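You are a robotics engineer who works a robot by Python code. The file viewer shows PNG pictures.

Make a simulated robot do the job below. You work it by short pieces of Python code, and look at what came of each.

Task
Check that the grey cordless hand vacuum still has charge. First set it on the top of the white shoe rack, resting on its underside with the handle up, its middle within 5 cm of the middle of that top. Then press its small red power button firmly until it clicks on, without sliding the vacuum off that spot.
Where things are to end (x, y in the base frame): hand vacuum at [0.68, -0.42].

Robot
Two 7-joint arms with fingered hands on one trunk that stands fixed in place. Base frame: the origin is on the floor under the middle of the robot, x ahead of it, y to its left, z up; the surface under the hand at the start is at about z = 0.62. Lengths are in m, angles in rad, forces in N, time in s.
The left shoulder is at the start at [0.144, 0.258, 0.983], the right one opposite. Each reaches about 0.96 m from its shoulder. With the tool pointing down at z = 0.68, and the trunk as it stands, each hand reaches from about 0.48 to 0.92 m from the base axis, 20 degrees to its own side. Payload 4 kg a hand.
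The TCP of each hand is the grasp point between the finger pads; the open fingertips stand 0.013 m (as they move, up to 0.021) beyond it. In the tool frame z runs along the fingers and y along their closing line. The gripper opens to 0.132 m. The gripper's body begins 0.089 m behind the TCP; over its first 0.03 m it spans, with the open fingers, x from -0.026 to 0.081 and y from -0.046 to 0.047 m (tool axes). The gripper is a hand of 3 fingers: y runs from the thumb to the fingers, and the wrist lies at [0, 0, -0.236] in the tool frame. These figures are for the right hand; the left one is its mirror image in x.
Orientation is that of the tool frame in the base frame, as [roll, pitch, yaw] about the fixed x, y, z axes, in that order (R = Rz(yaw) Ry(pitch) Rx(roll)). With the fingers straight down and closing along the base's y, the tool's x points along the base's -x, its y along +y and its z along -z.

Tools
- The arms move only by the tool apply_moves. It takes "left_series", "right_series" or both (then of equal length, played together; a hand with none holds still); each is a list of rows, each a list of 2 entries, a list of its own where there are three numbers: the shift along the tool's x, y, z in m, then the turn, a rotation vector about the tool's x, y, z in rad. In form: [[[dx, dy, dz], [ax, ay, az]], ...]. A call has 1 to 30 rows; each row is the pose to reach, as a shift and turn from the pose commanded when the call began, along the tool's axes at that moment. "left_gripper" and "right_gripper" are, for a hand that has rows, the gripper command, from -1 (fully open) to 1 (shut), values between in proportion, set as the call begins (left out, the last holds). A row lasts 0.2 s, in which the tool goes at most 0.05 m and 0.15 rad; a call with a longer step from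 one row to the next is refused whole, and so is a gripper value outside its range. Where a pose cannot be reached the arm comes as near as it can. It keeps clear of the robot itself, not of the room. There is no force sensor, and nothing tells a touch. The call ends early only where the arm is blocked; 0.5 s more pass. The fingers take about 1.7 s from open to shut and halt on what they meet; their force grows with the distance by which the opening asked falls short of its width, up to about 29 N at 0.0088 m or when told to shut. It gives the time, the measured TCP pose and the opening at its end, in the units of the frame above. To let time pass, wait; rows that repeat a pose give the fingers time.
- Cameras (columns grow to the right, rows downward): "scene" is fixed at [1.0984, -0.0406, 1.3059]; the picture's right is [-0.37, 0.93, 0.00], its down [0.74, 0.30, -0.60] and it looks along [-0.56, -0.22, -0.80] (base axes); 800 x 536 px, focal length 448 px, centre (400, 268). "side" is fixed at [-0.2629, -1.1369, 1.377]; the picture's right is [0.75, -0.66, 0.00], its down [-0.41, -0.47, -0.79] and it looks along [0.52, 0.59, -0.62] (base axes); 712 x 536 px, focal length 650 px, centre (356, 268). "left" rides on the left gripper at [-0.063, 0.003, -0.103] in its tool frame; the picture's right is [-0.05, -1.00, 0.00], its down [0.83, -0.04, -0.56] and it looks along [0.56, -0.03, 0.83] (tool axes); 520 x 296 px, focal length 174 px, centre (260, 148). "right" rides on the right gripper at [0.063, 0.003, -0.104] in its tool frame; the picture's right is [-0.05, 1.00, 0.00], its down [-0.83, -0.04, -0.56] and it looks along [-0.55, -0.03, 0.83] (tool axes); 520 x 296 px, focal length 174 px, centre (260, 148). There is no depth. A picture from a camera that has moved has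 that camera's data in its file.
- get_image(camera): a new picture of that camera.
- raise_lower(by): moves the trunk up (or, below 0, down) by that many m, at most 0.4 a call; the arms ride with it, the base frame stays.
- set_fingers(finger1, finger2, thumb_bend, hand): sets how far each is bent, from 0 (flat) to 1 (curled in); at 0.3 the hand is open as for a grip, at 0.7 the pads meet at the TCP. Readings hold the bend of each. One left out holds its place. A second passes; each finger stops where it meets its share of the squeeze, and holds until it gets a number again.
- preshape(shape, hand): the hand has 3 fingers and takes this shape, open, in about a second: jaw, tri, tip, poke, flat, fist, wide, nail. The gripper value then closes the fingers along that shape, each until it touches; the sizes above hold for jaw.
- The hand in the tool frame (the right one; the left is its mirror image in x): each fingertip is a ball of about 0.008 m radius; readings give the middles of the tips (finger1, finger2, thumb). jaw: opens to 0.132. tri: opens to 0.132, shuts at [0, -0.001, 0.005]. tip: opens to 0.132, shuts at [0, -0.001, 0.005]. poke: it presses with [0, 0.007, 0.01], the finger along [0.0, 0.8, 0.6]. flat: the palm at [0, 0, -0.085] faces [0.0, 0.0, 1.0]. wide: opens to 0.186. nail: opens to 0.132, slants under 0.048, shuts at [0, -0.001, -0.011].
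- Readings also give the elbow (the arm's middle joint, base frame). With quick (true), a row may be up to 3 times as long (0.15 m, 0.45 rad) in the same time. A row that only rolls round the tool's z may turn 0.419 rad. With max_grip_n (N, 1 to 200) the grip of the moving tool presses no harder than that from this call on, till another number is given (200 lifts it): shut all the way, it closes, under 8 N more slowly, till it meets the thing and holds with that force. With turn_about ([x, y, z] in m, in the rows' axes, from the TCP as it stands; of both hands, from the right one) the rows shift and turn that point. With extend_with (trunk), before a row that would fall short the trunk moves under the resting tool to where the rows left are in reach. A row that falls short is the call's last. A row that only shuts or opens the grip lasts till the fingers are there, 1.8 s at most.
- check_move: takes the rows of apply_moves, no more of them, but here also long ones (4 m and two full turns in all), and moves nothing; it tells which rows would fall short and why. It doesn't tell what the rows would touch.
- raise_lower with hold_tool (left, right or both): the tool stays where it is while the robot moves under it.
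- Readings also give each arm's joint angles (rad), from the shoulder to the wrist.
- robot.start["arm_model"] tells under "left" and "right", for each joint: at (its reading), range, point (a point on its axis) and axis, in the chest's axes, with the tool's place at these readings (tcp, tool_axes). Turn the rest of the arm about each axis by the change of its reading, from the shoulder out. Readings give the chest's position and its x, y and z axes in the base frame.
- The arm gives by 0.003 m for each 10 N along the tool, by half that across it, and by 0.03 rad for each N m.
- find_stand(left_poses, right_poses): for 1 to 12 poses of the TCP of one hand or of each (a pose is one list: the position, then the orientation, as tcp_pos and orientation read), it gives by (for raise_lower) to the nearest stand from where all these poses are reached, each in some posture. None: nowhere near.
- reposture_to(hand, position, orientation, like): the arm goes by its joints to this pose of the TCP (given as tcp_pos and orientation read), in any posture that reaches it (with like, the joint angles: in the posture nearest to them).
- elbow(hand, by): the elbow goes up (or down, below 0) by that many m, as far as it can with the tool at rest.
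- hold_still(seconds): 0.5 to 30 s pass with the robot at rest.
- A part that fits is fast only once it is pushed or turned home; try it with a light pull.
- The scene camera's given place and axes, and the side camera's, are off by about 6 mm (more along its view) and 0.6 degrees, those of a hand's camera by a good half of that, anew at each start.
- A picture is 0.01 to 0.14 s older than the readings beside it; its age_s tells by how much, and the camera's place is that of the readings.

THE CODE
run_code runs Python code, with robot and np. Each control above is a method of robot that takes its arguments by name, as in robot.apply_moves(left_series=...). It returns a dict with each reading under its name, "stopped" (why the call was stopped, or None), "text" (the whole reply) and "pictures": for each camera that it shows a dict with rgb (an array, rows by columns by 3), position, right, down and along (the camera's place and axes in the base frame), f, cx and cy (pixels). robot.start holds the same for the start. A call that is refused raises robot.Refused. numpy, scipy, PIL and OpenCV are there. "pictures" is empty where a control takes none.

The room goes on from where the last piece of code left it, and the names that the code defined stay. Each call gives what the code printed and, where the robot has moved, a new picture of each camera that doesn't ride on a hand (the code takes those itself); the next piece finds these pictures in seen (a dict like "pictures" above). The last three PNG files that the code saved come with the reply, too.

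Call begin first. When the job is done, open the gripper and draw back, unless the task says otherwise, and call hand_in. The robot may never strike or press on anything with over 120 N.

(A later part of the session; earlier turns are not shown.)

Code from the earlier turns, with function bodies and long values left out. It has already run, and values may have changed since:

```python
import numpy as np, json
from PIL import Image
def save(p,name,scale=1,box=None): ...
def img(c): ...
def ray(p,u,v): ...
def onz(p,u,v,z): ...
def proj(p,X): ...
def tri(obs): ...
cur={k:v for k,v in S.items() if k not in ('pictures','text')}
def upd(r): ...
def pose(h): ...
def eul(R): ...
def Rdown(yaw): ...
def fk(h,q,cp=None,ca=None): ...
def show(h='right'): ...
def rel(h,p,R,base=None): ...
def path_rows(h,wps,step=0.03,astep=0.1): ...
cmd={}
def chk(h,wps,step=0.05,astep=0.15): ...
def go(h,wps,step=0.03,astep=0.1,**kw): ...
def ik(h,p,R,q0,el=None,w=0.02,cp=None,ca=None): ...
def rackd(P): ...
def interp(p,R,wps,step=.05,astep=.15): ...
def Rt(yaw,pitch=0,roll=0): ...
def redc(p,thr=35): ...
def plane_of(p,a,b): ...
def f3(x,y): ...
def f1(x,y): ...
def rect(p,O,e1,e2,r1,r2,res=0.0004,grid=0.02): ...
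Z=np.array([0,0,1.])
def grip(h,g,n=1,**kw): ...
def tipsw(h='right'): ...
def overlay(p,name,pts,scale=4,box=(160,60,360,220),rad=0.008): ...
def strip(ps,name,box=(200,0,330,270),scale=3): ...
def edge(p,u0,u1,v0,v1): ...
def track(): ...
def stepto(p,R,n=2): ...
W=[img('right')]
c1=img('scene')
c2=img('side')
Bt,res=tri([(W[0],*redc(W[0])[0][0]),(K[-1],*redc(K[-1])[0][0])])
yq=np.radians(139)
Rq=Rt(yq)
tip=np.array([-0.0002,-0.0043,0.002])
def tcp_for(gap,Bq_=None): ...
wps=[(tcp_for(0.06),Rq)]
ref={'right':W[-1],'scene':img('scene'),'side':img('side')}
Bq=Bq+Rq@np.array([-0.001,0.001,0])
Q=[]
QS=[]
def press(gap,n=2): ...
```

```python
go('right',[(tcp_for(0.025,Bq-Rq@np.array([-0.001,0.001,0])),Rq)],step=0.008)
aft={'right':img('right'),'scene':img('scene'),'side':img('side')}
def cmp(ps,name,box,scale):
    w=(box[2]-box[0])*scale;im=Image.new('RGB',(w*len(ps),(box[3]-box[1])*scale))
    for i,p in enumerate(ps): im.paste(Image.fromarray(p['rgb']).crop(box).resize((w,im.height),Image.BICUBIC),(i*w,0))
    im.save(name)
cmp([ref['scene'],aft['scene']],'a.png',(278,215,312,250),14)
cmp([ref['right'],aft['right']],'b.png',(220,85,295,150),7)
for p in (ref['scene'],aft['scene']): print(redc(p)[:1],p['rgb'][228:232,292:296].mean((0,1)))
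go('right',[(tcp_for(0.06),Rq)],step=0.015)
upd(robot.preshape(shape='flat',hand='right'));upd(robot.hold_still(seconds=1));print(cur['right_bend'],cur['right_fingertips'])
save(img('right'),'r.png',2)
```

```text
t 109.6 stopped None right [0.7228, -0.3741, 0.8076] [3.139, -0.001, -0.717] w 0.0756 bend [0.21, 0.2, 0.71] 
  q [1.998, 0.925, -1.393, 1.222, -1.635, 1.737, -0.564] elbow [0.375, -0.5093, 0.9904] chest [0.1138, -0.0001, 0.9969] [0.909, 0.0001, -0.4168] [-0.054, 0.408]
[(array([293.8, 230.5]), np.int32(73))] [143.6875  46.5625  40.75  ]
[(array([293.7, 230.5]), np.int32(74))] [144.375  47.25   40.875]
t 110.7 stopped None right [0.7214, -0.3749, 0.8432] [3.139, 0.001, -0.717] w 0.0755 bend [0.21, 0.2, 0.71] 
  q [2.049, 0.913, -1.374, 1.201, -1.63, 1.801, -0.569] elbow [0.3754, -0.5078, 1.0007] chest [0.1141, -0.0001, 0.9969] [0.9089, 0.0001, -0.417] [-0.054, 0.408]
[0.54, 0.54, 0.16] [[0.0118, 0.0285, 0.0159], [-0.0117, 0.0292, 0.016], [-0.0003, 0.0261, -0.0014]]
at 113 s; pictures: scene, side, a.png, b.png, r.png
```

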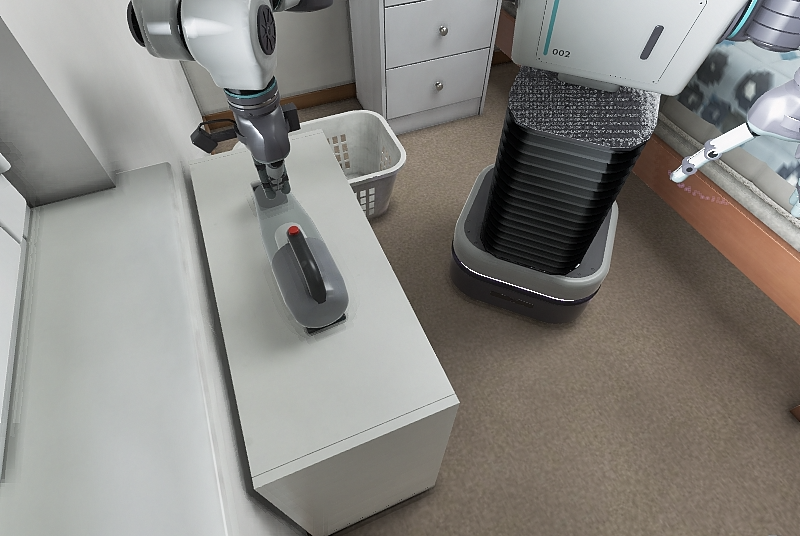

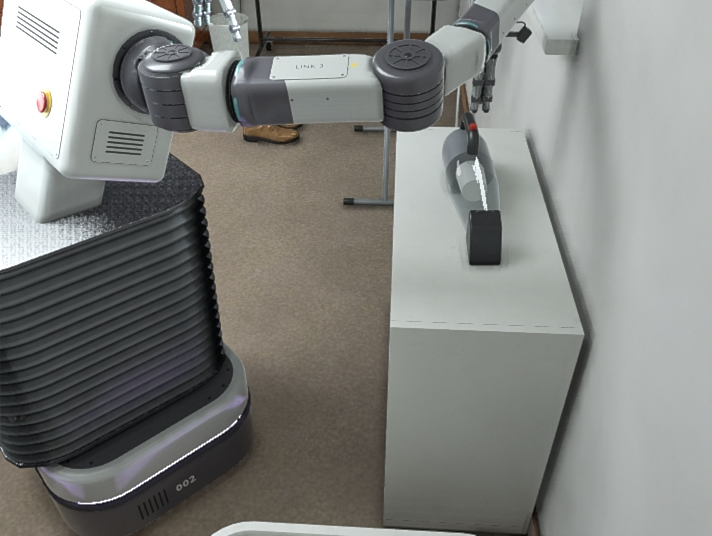

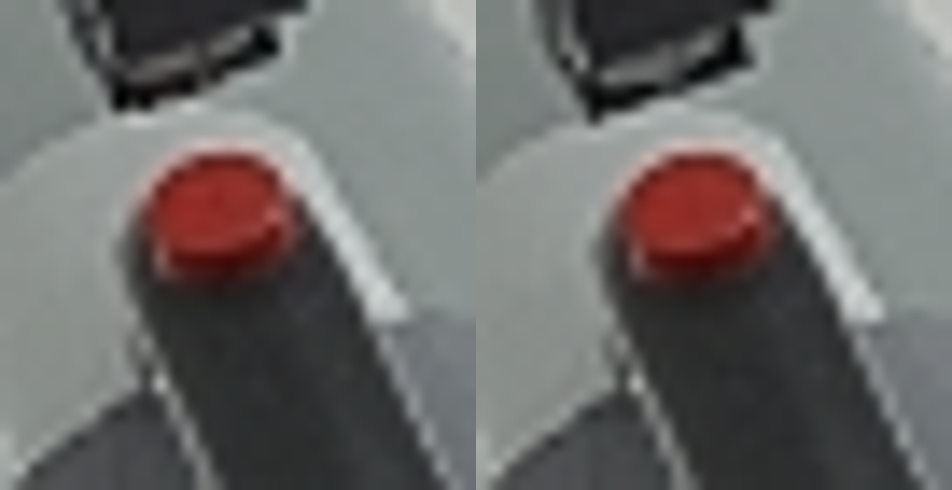

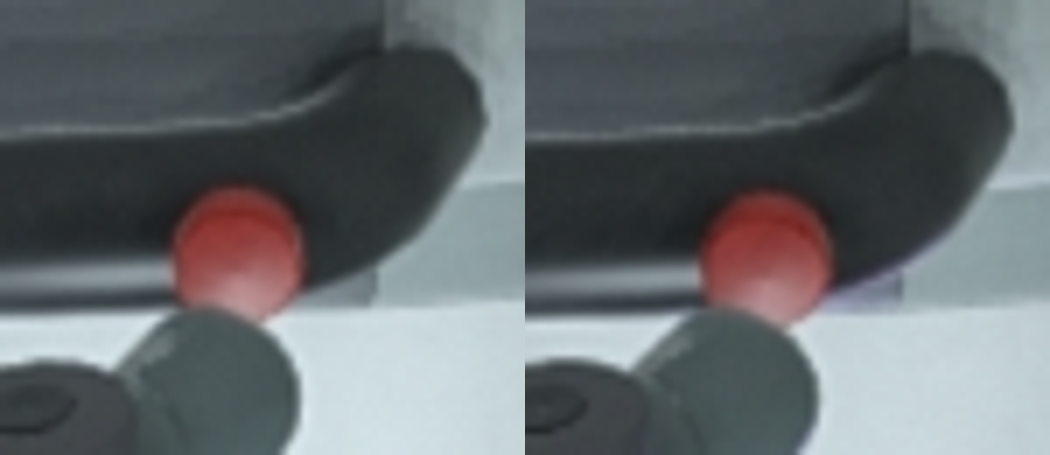

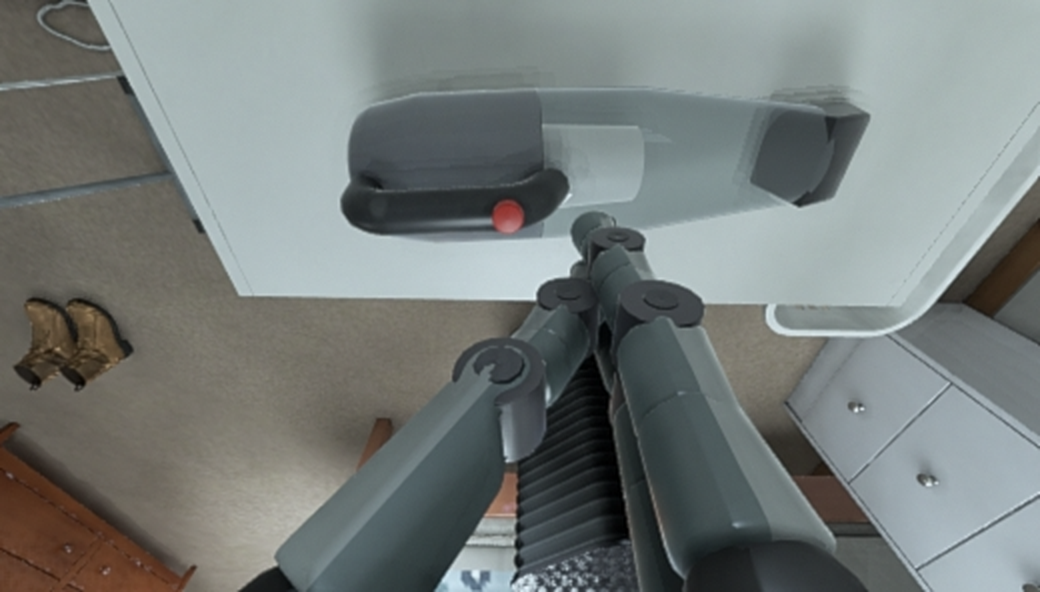

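```python
Rq=Rt(yq,0,-0.2);fi=0
tip=np.array([0.0118,0.0287,0.016])
wps=[(tcp_for(0.05),Rq),(tcp_for(0.02),Rq)];chk('right',wps+[(tcp_for(-0.02),Rq)])
go('right',wps,step=0.012,astep=0.05);W.append(img('right'))
print(cur['right_fingertips'],tipsw(),Bq)
overlay(W[-1],'r.png',list(tipsw())+[Bq],box=(220,50,380,190),scale=6)
save(img('scene'),'a.png',8,(240,170,350,280));save(img('side'),'b.png',8,(430,70,520,180))
```

```text
4 every row is in reach
right fingertips at the last pose, as now bent (base frame): [[0.724, -0.369, 0.761], [0.705, -0.354, 0.761], [0.719, -0.357, 0.777]]
t 114.6 stopped None right [0.7349, -0.3395, 0.812] [2.943, -0.002, -0.716] w 0.0 bend [0.54, 0.54, 0.16] 
  q [2.049, 0.716, -1.454, 1.052, -1.717, 1.888, -0.541] elbow [0.4218, -0.4569, 0.9995] chest [0.1142, 0.0002, 0.9969] [0.9089, 0.0001, -0.4171] [-0.054, 0.408]
[[0.0118, 0.0285, 0.0159], [-0.0117, 0.0292, 0.016], [-0.0003, 0.0261, -0.0014]] [[ 0.7234 -0.3707  0.8021]
 [ 0.7052 -0.3558  0.8021]
 [ 0.7181 -0.3584  0.8185]] [ 0.7241 -0.3696  0.773 ]
at 115 s; pictures: scene, side, r.png, a.png, b.png
```

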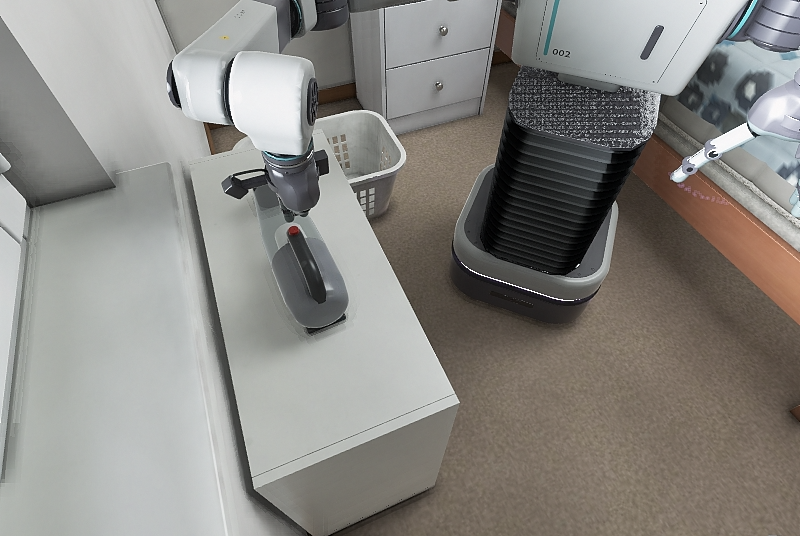

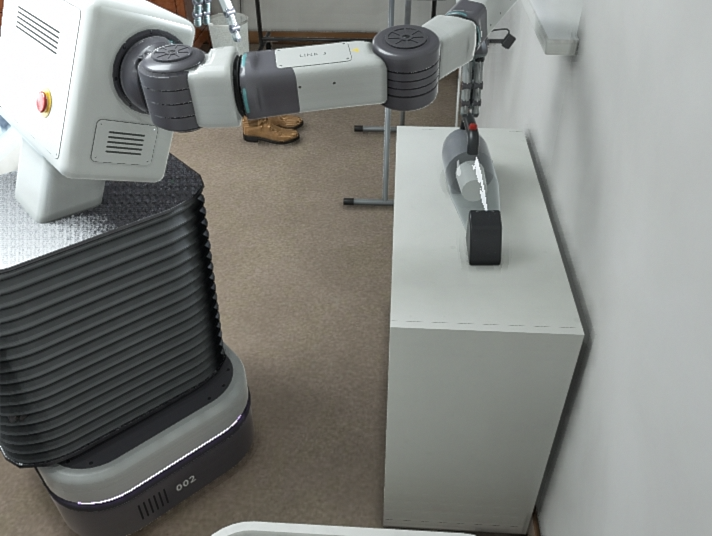

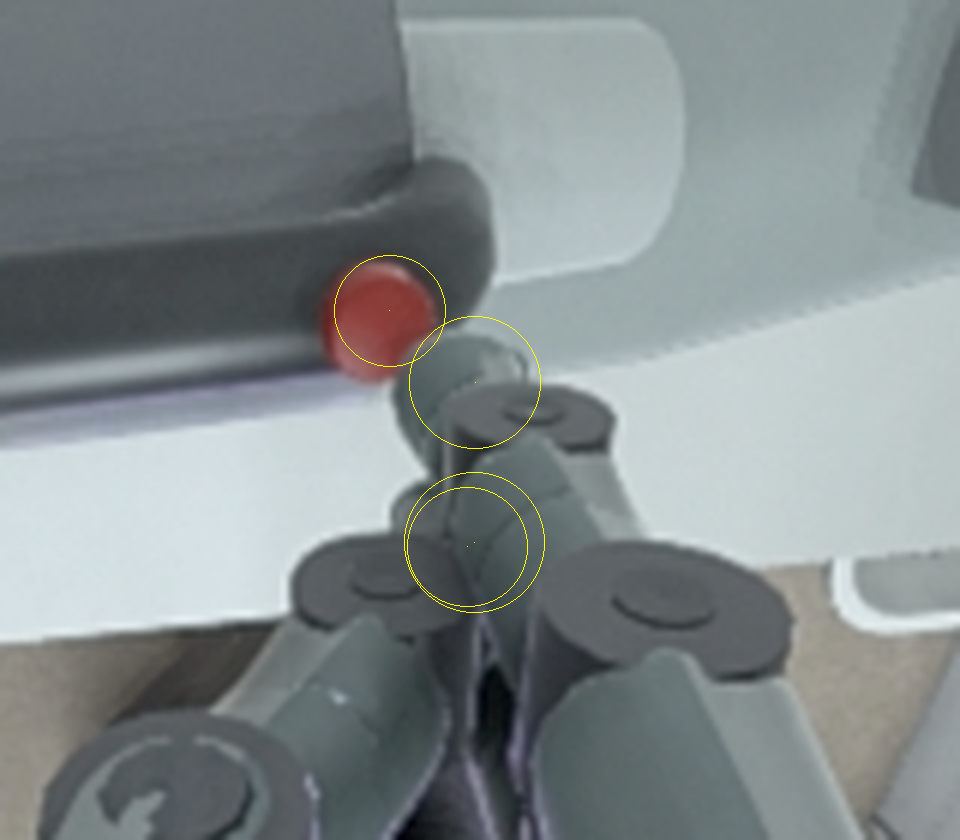

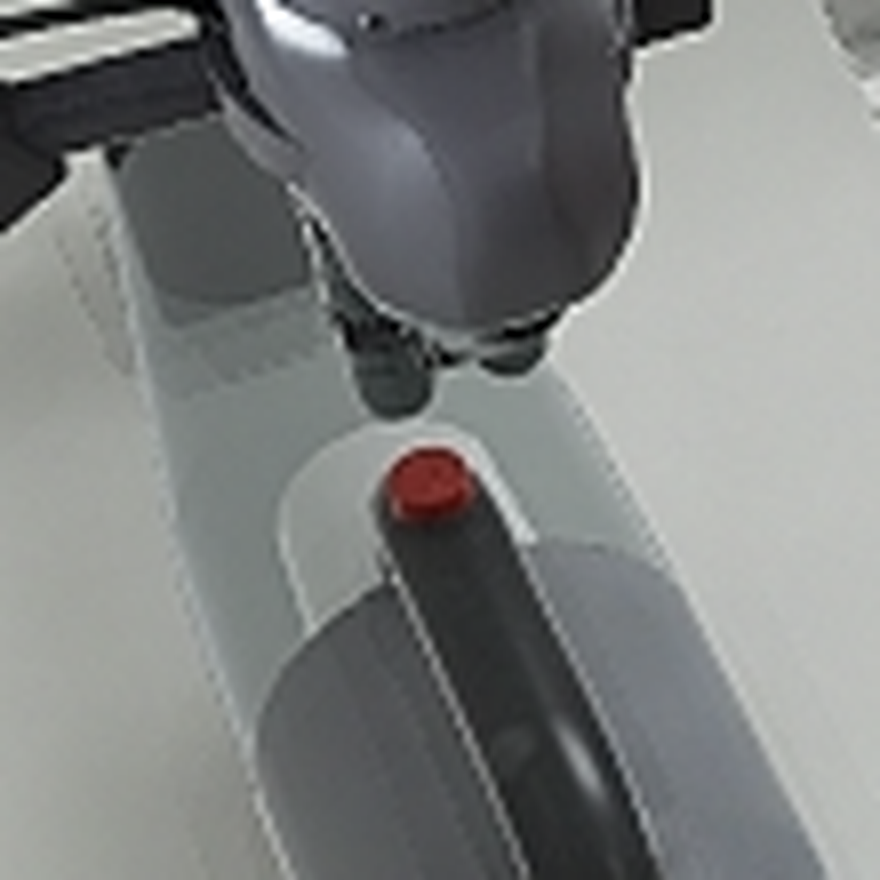

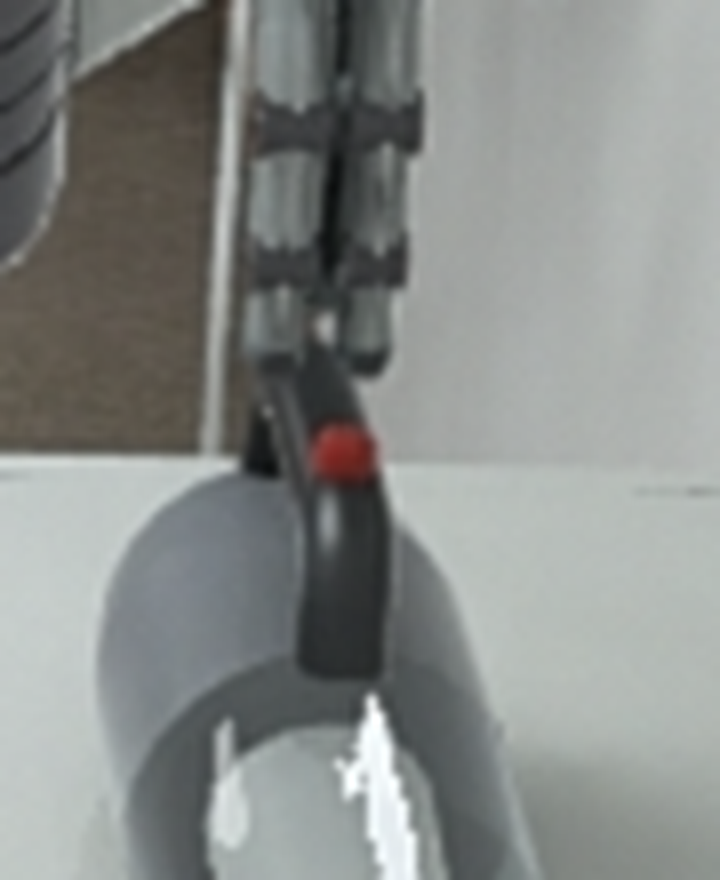

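```python
Bq=Bq+Rq@np.array([-0.001,0,0])
Q=[];QS=[];QD=[]
def press(gap,n=2):
    r=stepto(tcp_for(gap),Rq,n);k=img('right');s=img('scene');Q.append(k);QS.append(s);QD.append(img('side'))
    d=np.array(cur['right_tcp_pos'])-cmd['right'][0]
    print('gap %.4f'%gap,'arm off',d,'f1',cur['right_fingertips'][0],'tip',tipsw()[0]-0.008*Z,'ori',cur['right_orientation'])
    return r
for g in (0.010,0.004,0.0,-0.003,-0.006):
    if press(g)['stopped']: break
def views(i0=-4):
    cmp(Q[i0:],'r.png',(262,85,332,150),4);cmp(QS[i0:],'a.png',(277,210,312,245),8);cmp(QD[i0:],'b.png',(458,110,488,145),9)
views()
```

```text
gap 0.0100 arm off [ 0.0007  0.0005 -0.0013] f1 [0.0118, 0.0285, 0.0159] tip [ 0.7242 -0.3683  0.7818] ori [2.941, -0.001, -0.716]
gap 0.0040 arm off [0.0005 0.0001 0.0002] f1 [0.0118, 0.0285, 0.0159] tip [ 0.724  -0.3687  0.7772] ori [2.943, -0.001, -0.716]
gap 0.0000 arm off [ 0.0001 -0.0003 -0.0002] f1 [0.0118, 0.0285, 0.0159] tip [ 0.7236 -0.3691  0.7729] ori [2.943, -0.002, -0.716]
gap -0.0030 arm off [ 0.001  -0.0005  0.0019] f1 [0.0118, 0.0285, 0.0159] tip [ 0.7245 -0.3693  0.772 ] ori [2.941, -0.002, -0.716]
gap -0.0060 arm off [-0.0012 -0.0012  0.0039] f1 [0.0118, 0.0285, 0.0159] tip [ 0.7223 -0.37    0.771 ] ori [2.941, -0.004, -0.716]
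at 118 s; pictures: scene, side, r.png, a.png, b.png
```

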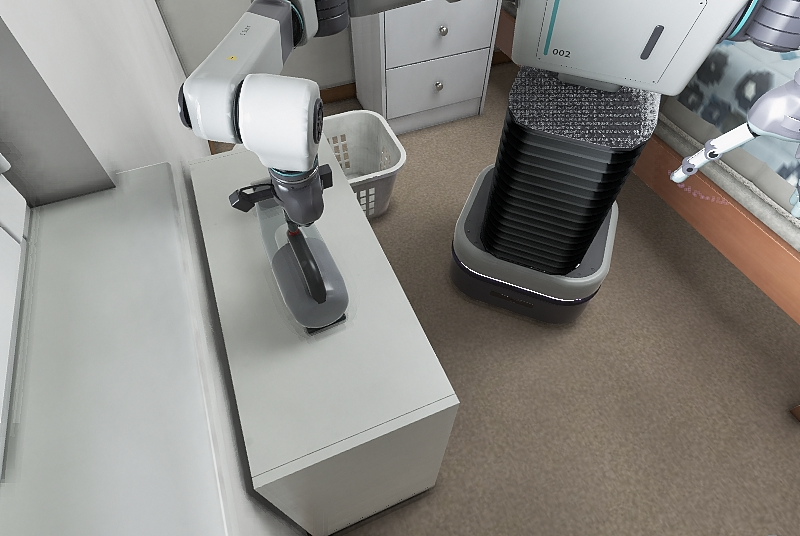

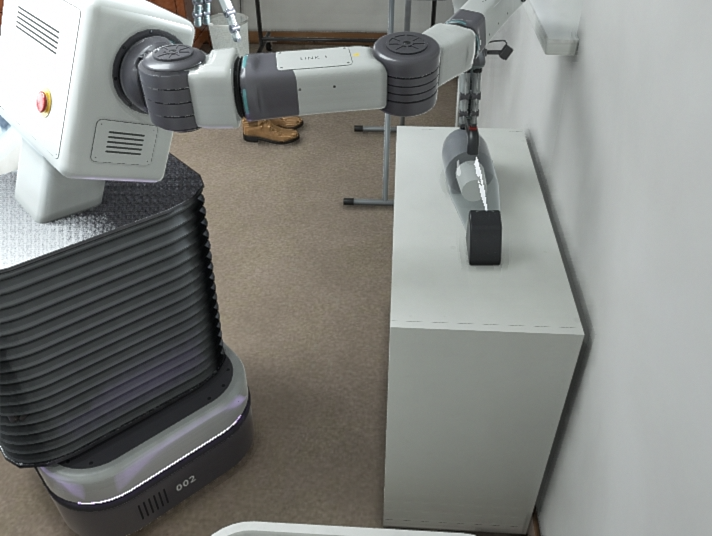

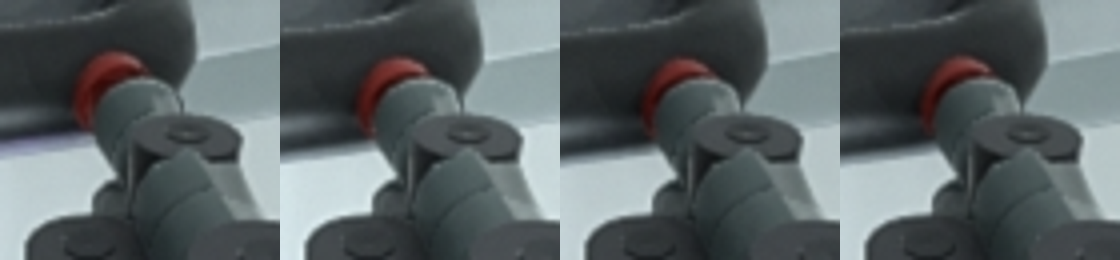

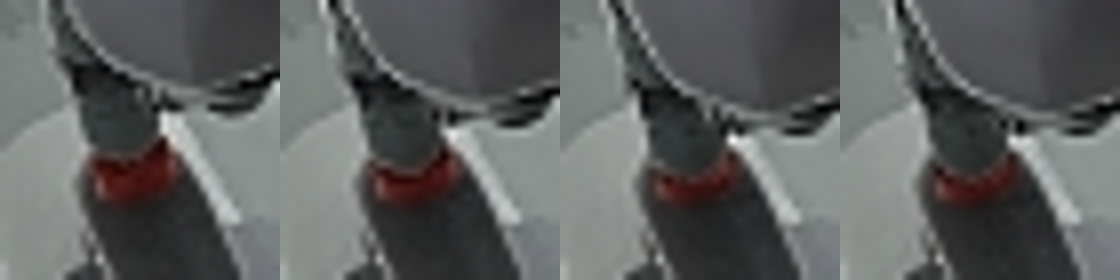

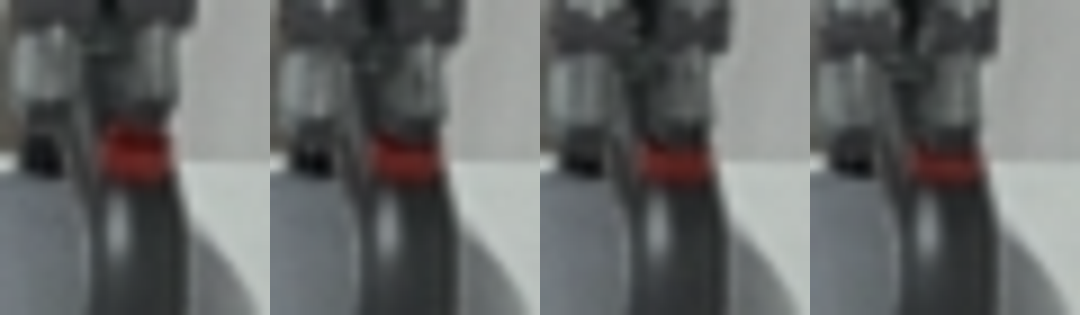

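```python
for g in (-0.0085,-0.011,-0.0135):
    if press(g)['stopped']: break
views()
```

```text
gap -0.0085 arm off [-0.0001 -0.0001  0.0053] f1 [0.0118, 0.0285, 0.0159] tip [ 0.7234 -0.369   0.7701] ori [2.936, -0.007, -0.717]
gap -0.0110 arm off [0.0007 0.0015 0.0074] f1 [0.0119, 0.0261, 0.0168] tip [ 0.7257 -0.3659  0.7686] ori [2.931, -0.012, -0.715]
gap -0.0135 arm off [-0.0013 -0.0013  0.0108] f1 [0.0109, 0.0235, 0.0155] tip [ 0.7247 -0.366   0.7704] ori [2.922, -0.013, -0.718]
at 121 s; pictures: scene, side, r.png, a.png, b.png
```

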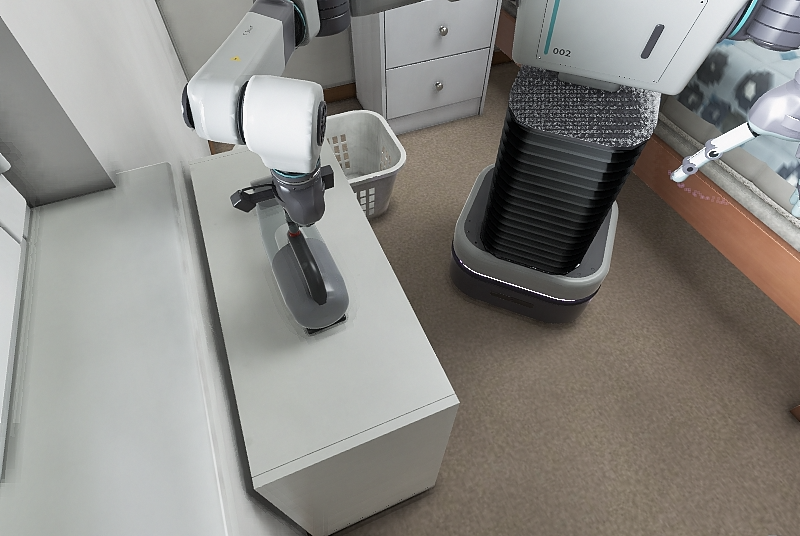

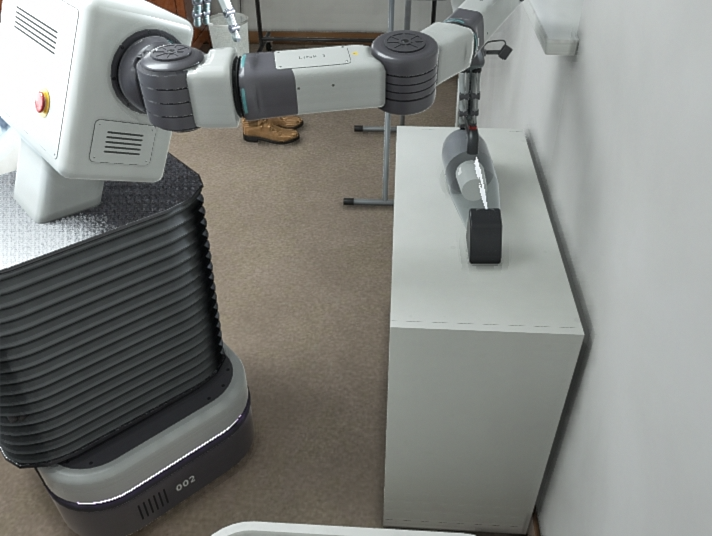

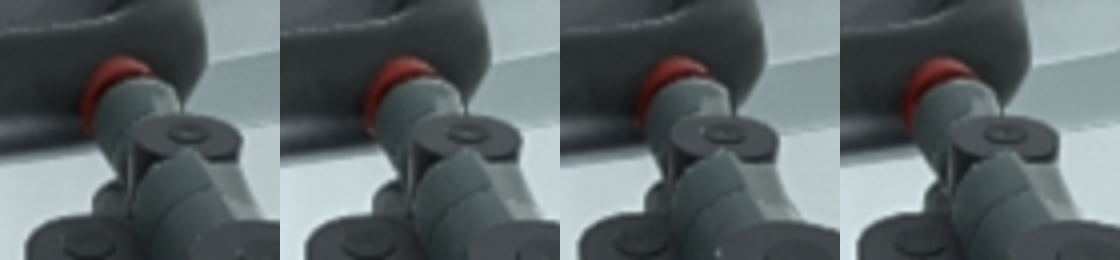

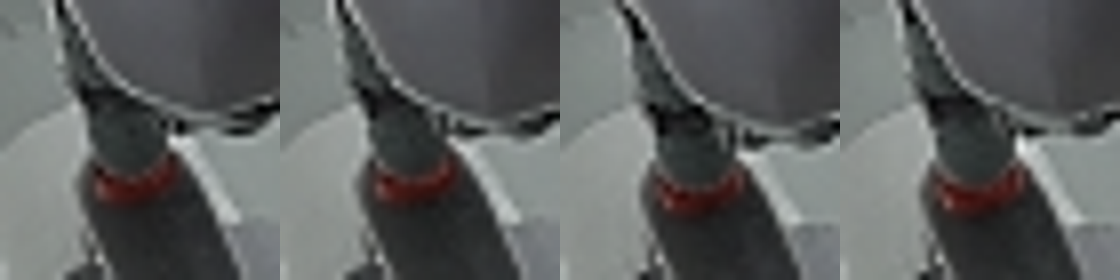

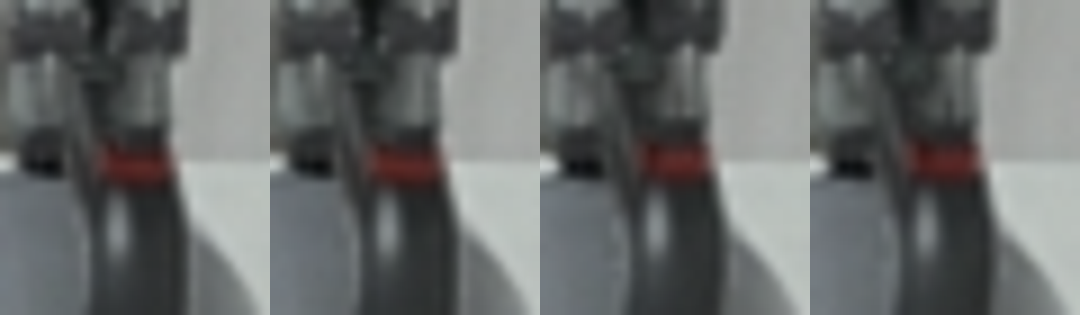

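```python
cmp([Q[0],Q[2],Q[4],Q[5],Q[6],Q[7]],'r.png',(274,92,302,122),7)
cmp([QD[0],QD[5],QD[6],QD[7]],'b.png',(435,110,510,275),4)
cmp([QS[0],QS[5],QS[7]],'a.png',(245,190,360,345),4)
```

```text
at 121 s; pictures: r.png, b.png, a.png
```

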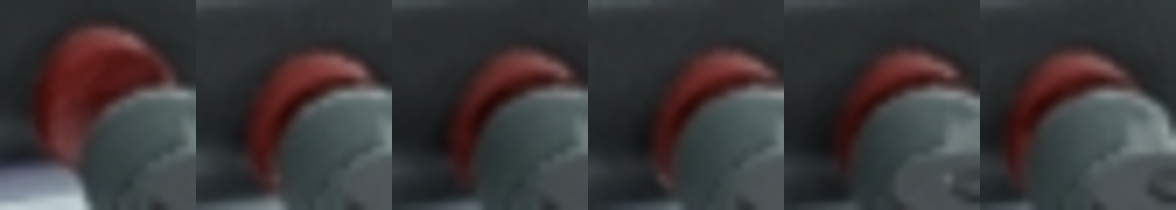

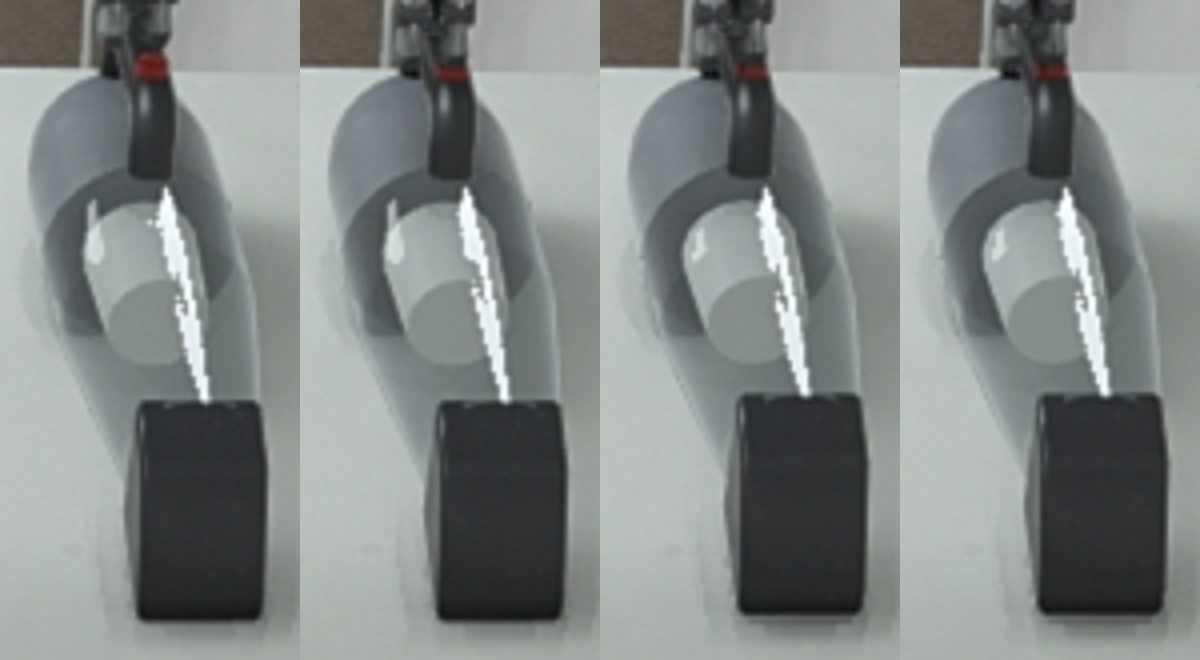

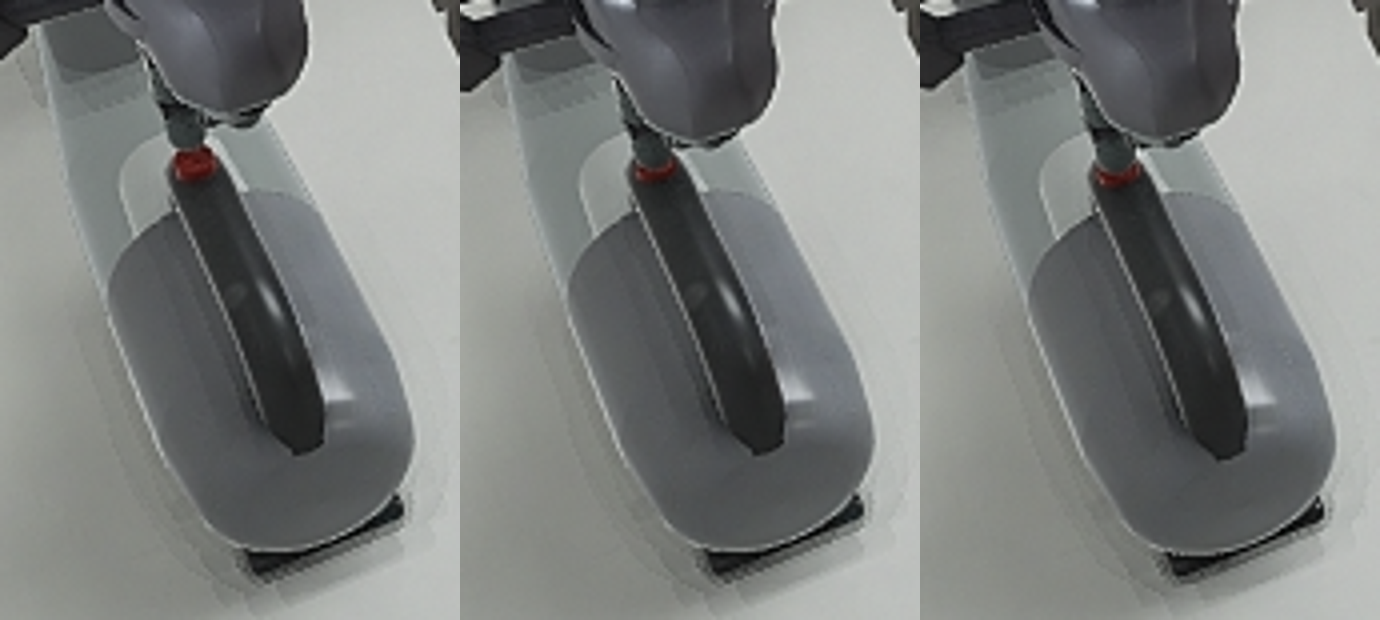

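```python
Av=np.array([np.cos(np.radians(49)),np.sin(np.radians(49)),0])
Bq0=Bq.copy()
Bq=Bq0+0.003*Av;press(-0.0135)
Bq=Bq0+0.004*Av
for g in (-0.0155,-0.0175):
    if press(g)['stopped']: break
    if abs(cur['right_fingertips'][0][1]-0.0287)>0.008: break
cmp([Q[2]]+Q[-4:],'r.png',(272,90,304,122),7)
cmp(QS[-4:],'a.png',(277,210,312,245),8);cmp(QD[-4:],'b.png',(435,110,510,275),4)
```

```text
gap -0.0135 arm off [-0.0015 -0.0002  0.0101] f1 [0.0124, 0.0235, 0.0163] tip [ 0.7273 -0.3637  0.769 ] ori [2.92, -0.012, -0.721]
gap -0.0155 arm off [-0.0022 -0.0013  0.0129] f1 [0.0124, 0.0235, 0.0163] tip [ 0.7272 -0.3641  0.7698] ori [2.92, -0.011, -0.723]
gap -0.0175 arm off [-0.0022 -0.0012  0.0148] f1 [0.0124, 0.0235, 0.0163] tip [ 0.7273 -0.364   0.7698] ori [2.918, -0.014, -0.722]
at 123 s; pictures: scene, side, r.png, a.png, b.png
```

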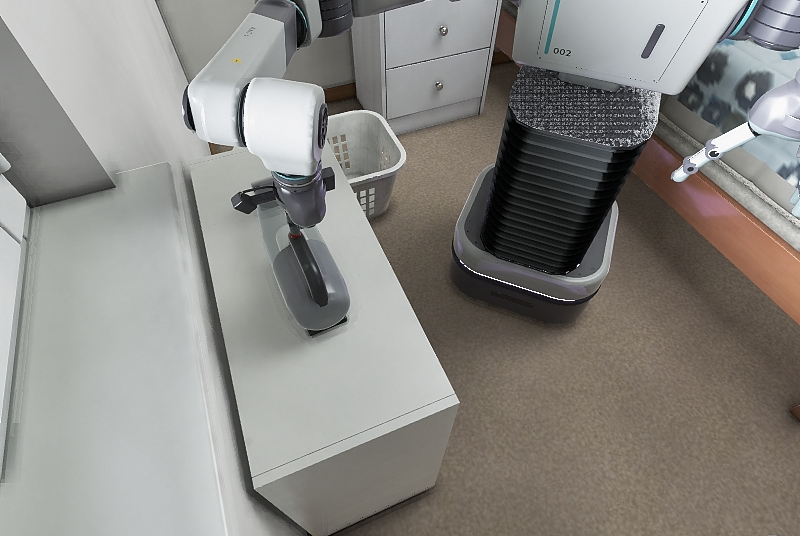

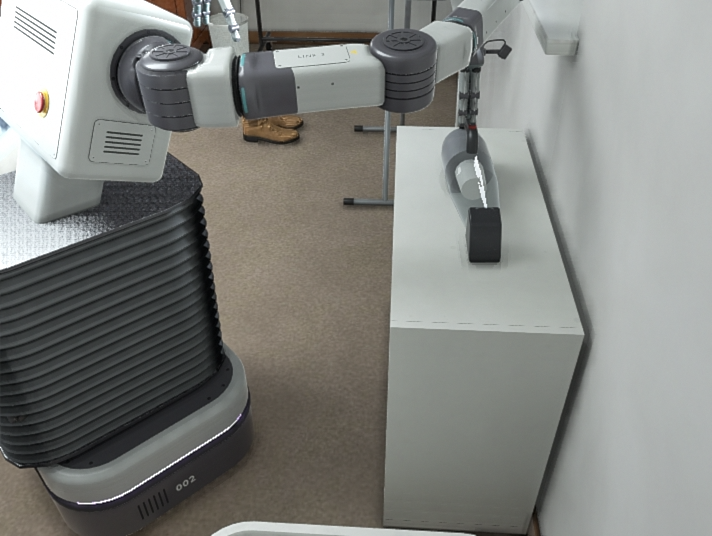

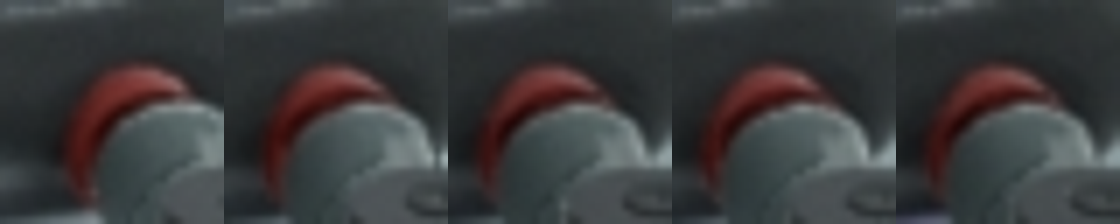

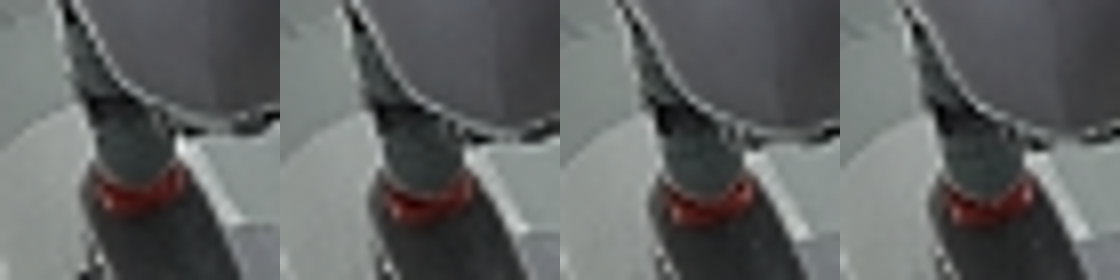

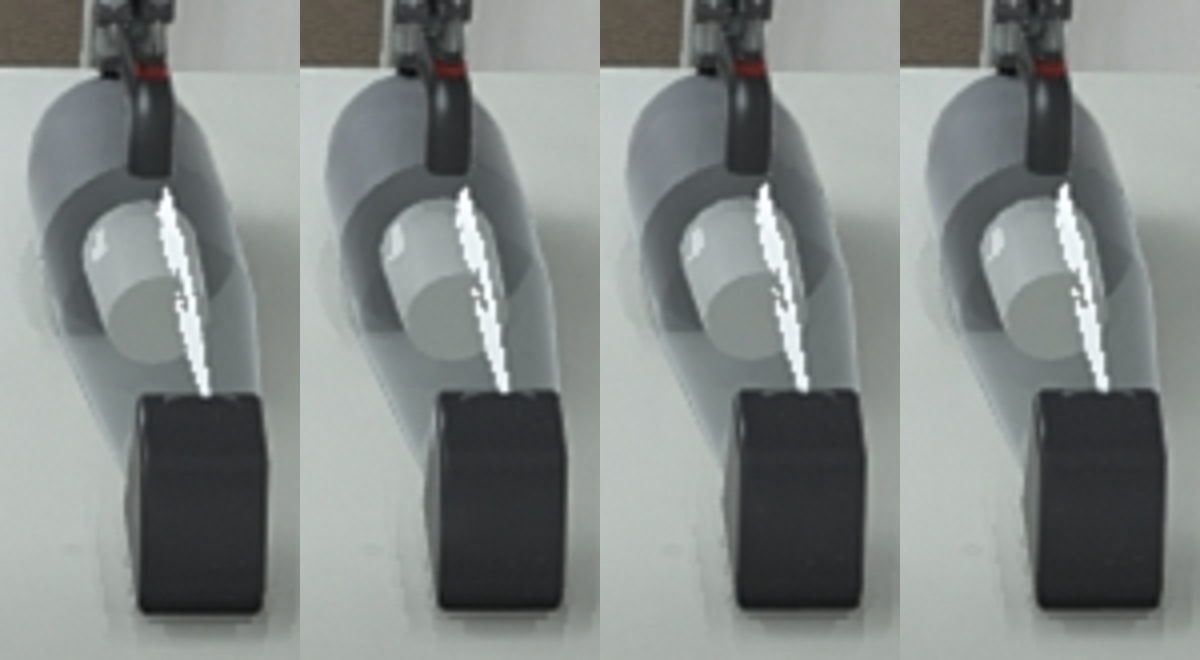

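```python
upd(robot.hold_still(seconds=1));show()
go('right',[(tcp_for(-0.004,Bq-0.001*Av),Rq),(tcp_for(0.004,Bq-0.002*Av),Rq)],step=0.002)
go('right',[(tcp_for(0.02,Bq0),Rq)],step=0.008)
aft2={'right':img('right'),'scene':img('scene'),'side':img('side')}
go('right',[(tcp_for(0.09),Rq)],step=0.015)
fin={'right':img('right'),'scene':img('scene'),'side':img('side')}
cmp([W[-1],aft2['right']],'r.png',(250,70,320,130),8)
cmp([c1,fin['scene']],'a.png',(245,170,360,345),5)
cmp([c2,fin['side']],'b.png',(435,105,510,275),5)
for p in (c1,aft2['scene'],fin['scene']): print([c for c in redc(p) if abs(c[0][0]-294)<15])
```

```text
t 123.5 stopped None right [0.7354, -0.3358, 0.7883] [2.916, -0.014, -0.722] w 0.0 bend [0.56, 0.54, 0.16] 
  q [2.018, 0.691, -1.47, 1.035, -1.74, 1.866, -0.531] elbow [0.4238, -0.4513, 0.9919] chest [0.1112, 0.001, 0.997] [0.9104, -0.0005, -0.4137] [-0.054, 0.408]
t 126.8 stopped None right [0.7358, -0.3366, 0.7956] [2.943, -0.003, -0.719] w 0.0 bend [0.63, 0.54, 0.16] 
  q [2.025, 0.712, -1.454, 1.058, -1.724, 1.866, -0.532] elbow [0.4198, -0.4566, 0.9924] chest [0.1145, 0.0008, 0.9955] [0.9088, 0.0, -0.4172] [-0.054, 0.408]
t 127.8 stopped None right [0.7361, -0.3379, 0.8102] [2.943, -0.003, -0.719] w 0.0 bend [0.63, 0.54, 0.16] 
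  q [2.044, 0.714, -1.449, 1.056, -1.721, 1.888, -0.538] elbow [0.4213, -0.4593, 0.9985] chest [0.1145, 0.0008, 0.9955] [0.9089, 0.0, -0.4171] [-0.054, 0.408]
t 129.2 stopped None right [0.7371, -0.3359, 0.8799] [2.943, -0.001, -0.719] w 0.0 bend [0.63, 0.54, 0.16] 
  q [2.22, 0.672, -1.583, 0.979, -1.609, 1.939, -0.571] elbow [0.421, -0.4462, 1.0458] chest [0.1149, -0.0002, 0.9976] [0.9093, 0.0, -0.4161] [-0.054, 0.408]
[(array([293.8, 230.5]), np.int32(73))]
[(array([296.2, 234.5]), np.int32(60))]
[(array([296., 234.]), np.int32(69))]
at 129 s; pictures: scene, side, r.png, a.png, b.png
```

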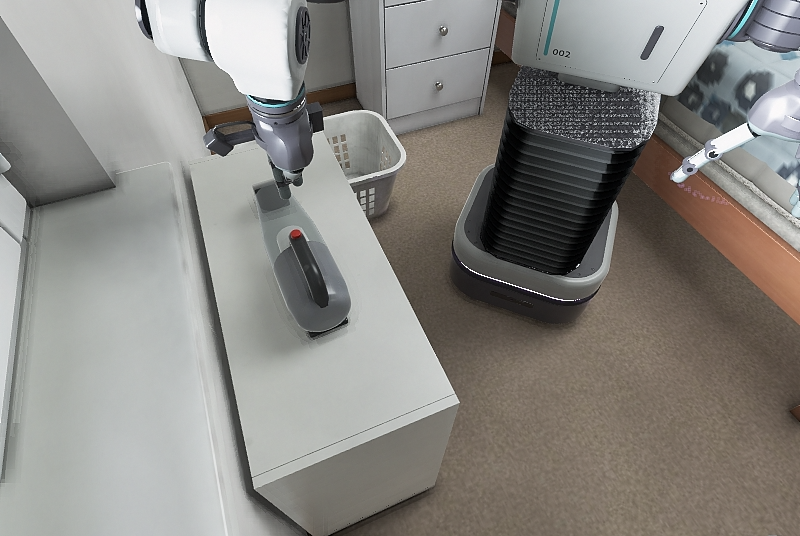

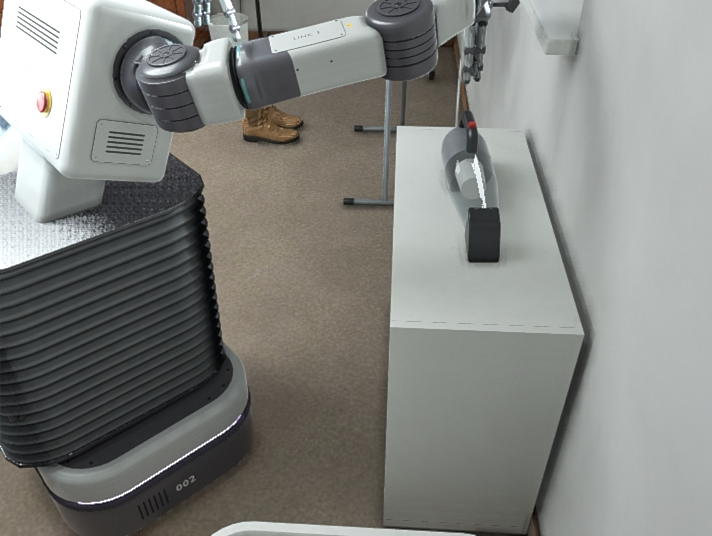

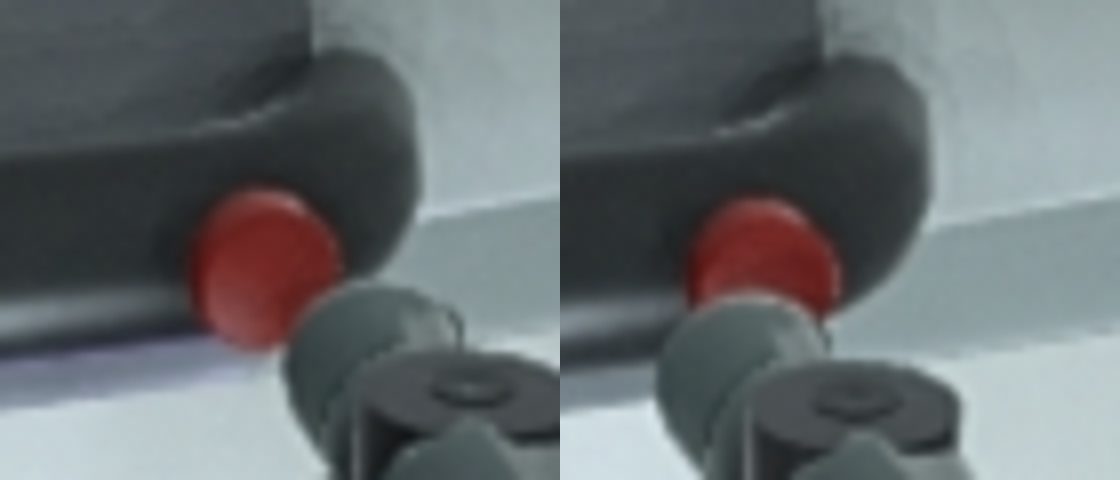

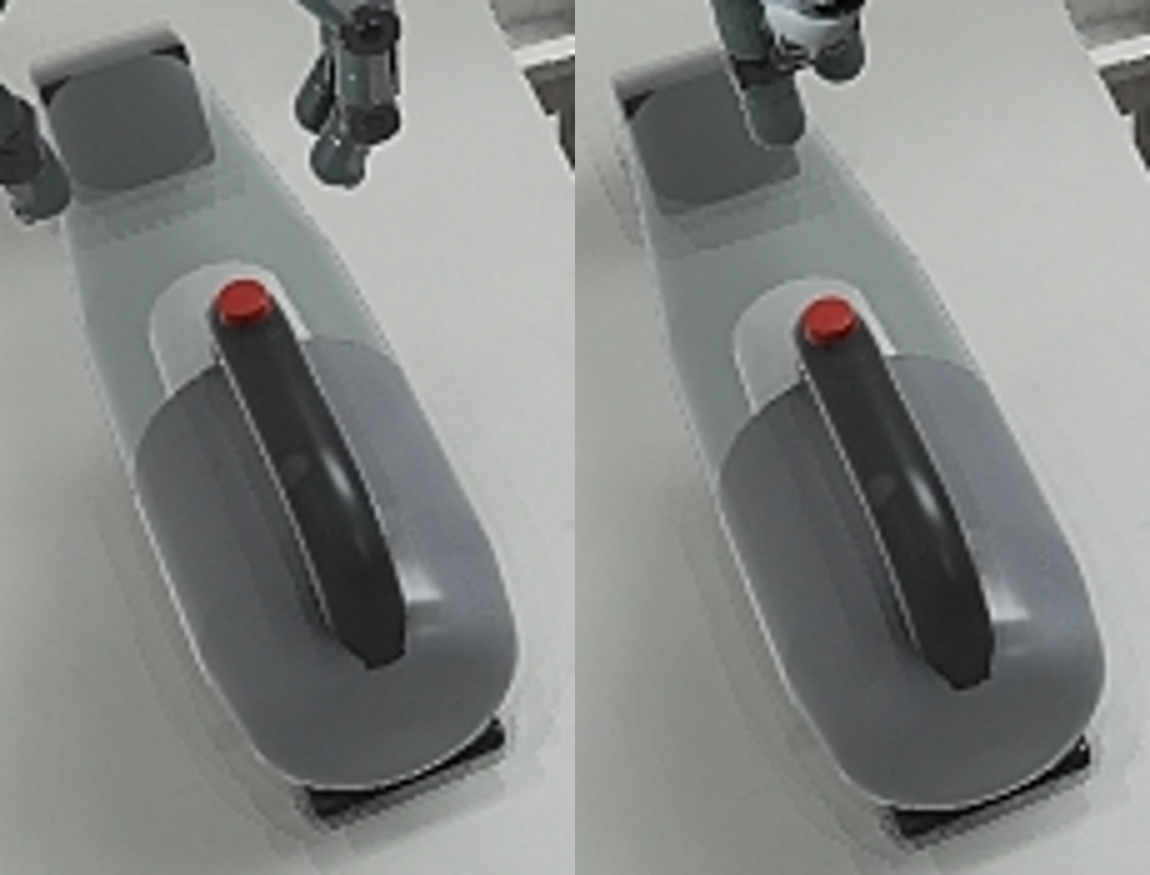

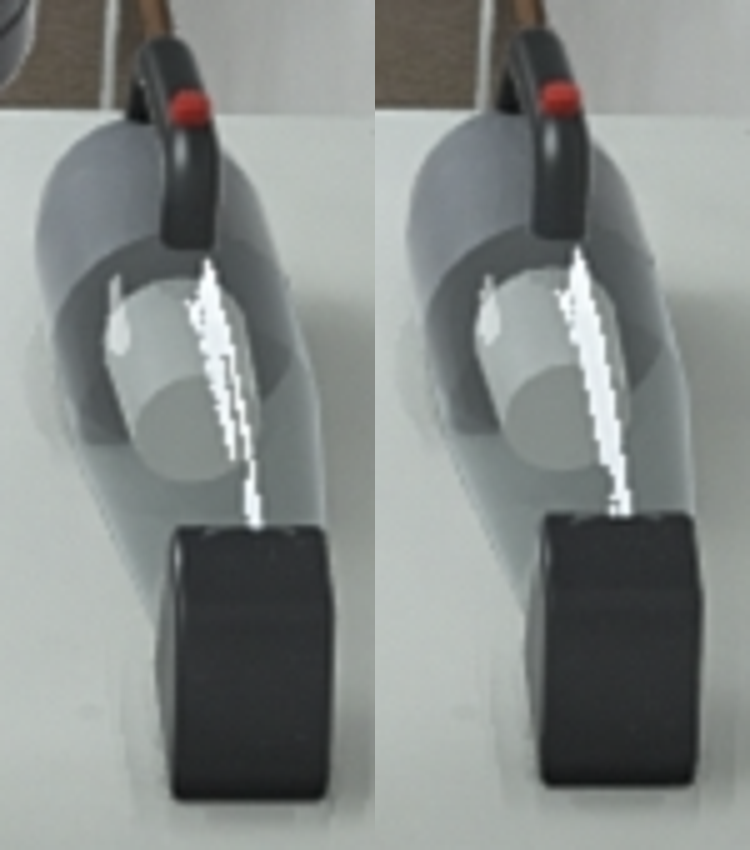

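```python
upd(robot.preshape(shape='jaw',hand='right'));grip('right',-1,2)
go('right',[([0.68,-0.40,0.93],Rt(yq))],step=0.02,astep=0.06)
top=img('right')
Ar=np.array([1,1,0])/2**.5;Nr=np.array([-1,1,0])/2**.5
rect(top,np.array([0.68,-0.42,0.66]),Ar,Nr,(-0.3,0.3),(-0.12,0.12),0.0006,0.05).save('a.png')
go('right',[([0.52,-0.30,0.95],Rt(np.radians(50)))],step=0.025,astep=0.1)
upd(robot.hold_still(seconds=1))
e1,e2=img('scene'),img('side')
b=[c for c in redc(e1) if abs(c[0][0]-294)<15][0][0]
print('button shift',onz(e1,*b,.772)-onz(c1,293.8,230.5,.772))
save(e1,'b.png',3,(170,100,480,500))
```

```text
t 132.7 stopped None right [0.6767, -0.4012, 0.9311] [-3.141, -0.001, -0.715] w 0.1318 bend [0.3, 0.3, 0.3] 
  q [2.267, 1.007, -1.478, 1.269, -1.529, 1.916, -0.579] elbow [0.3434, -0.5285, 1.0405] chest [0.1138, -0.0004, 0.9974] [0.9099, 0.0004, -0.4149] [-0.054, 0.408]
t 136.4 stopped None right [0.5183, -0.3006, 0.9494] [-3.136, -0.003, -2.273] w 0.1318 bend [0.3, 0.3, 0.3] 
  q [2.367, 1.183, -1.456, 1.885, -1.288, 1.955, 1.464] elbow [0.2897, -0.5592, 1.0426] chest [0.1137, 0.001, 0.9952] [0.9088, 0.0001, -0.4171] [-0.054, 0.408]
button shift [0.0053 0.0071 0.    ]
at 137 s; pictures: scene, side, a.png, b.png
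```

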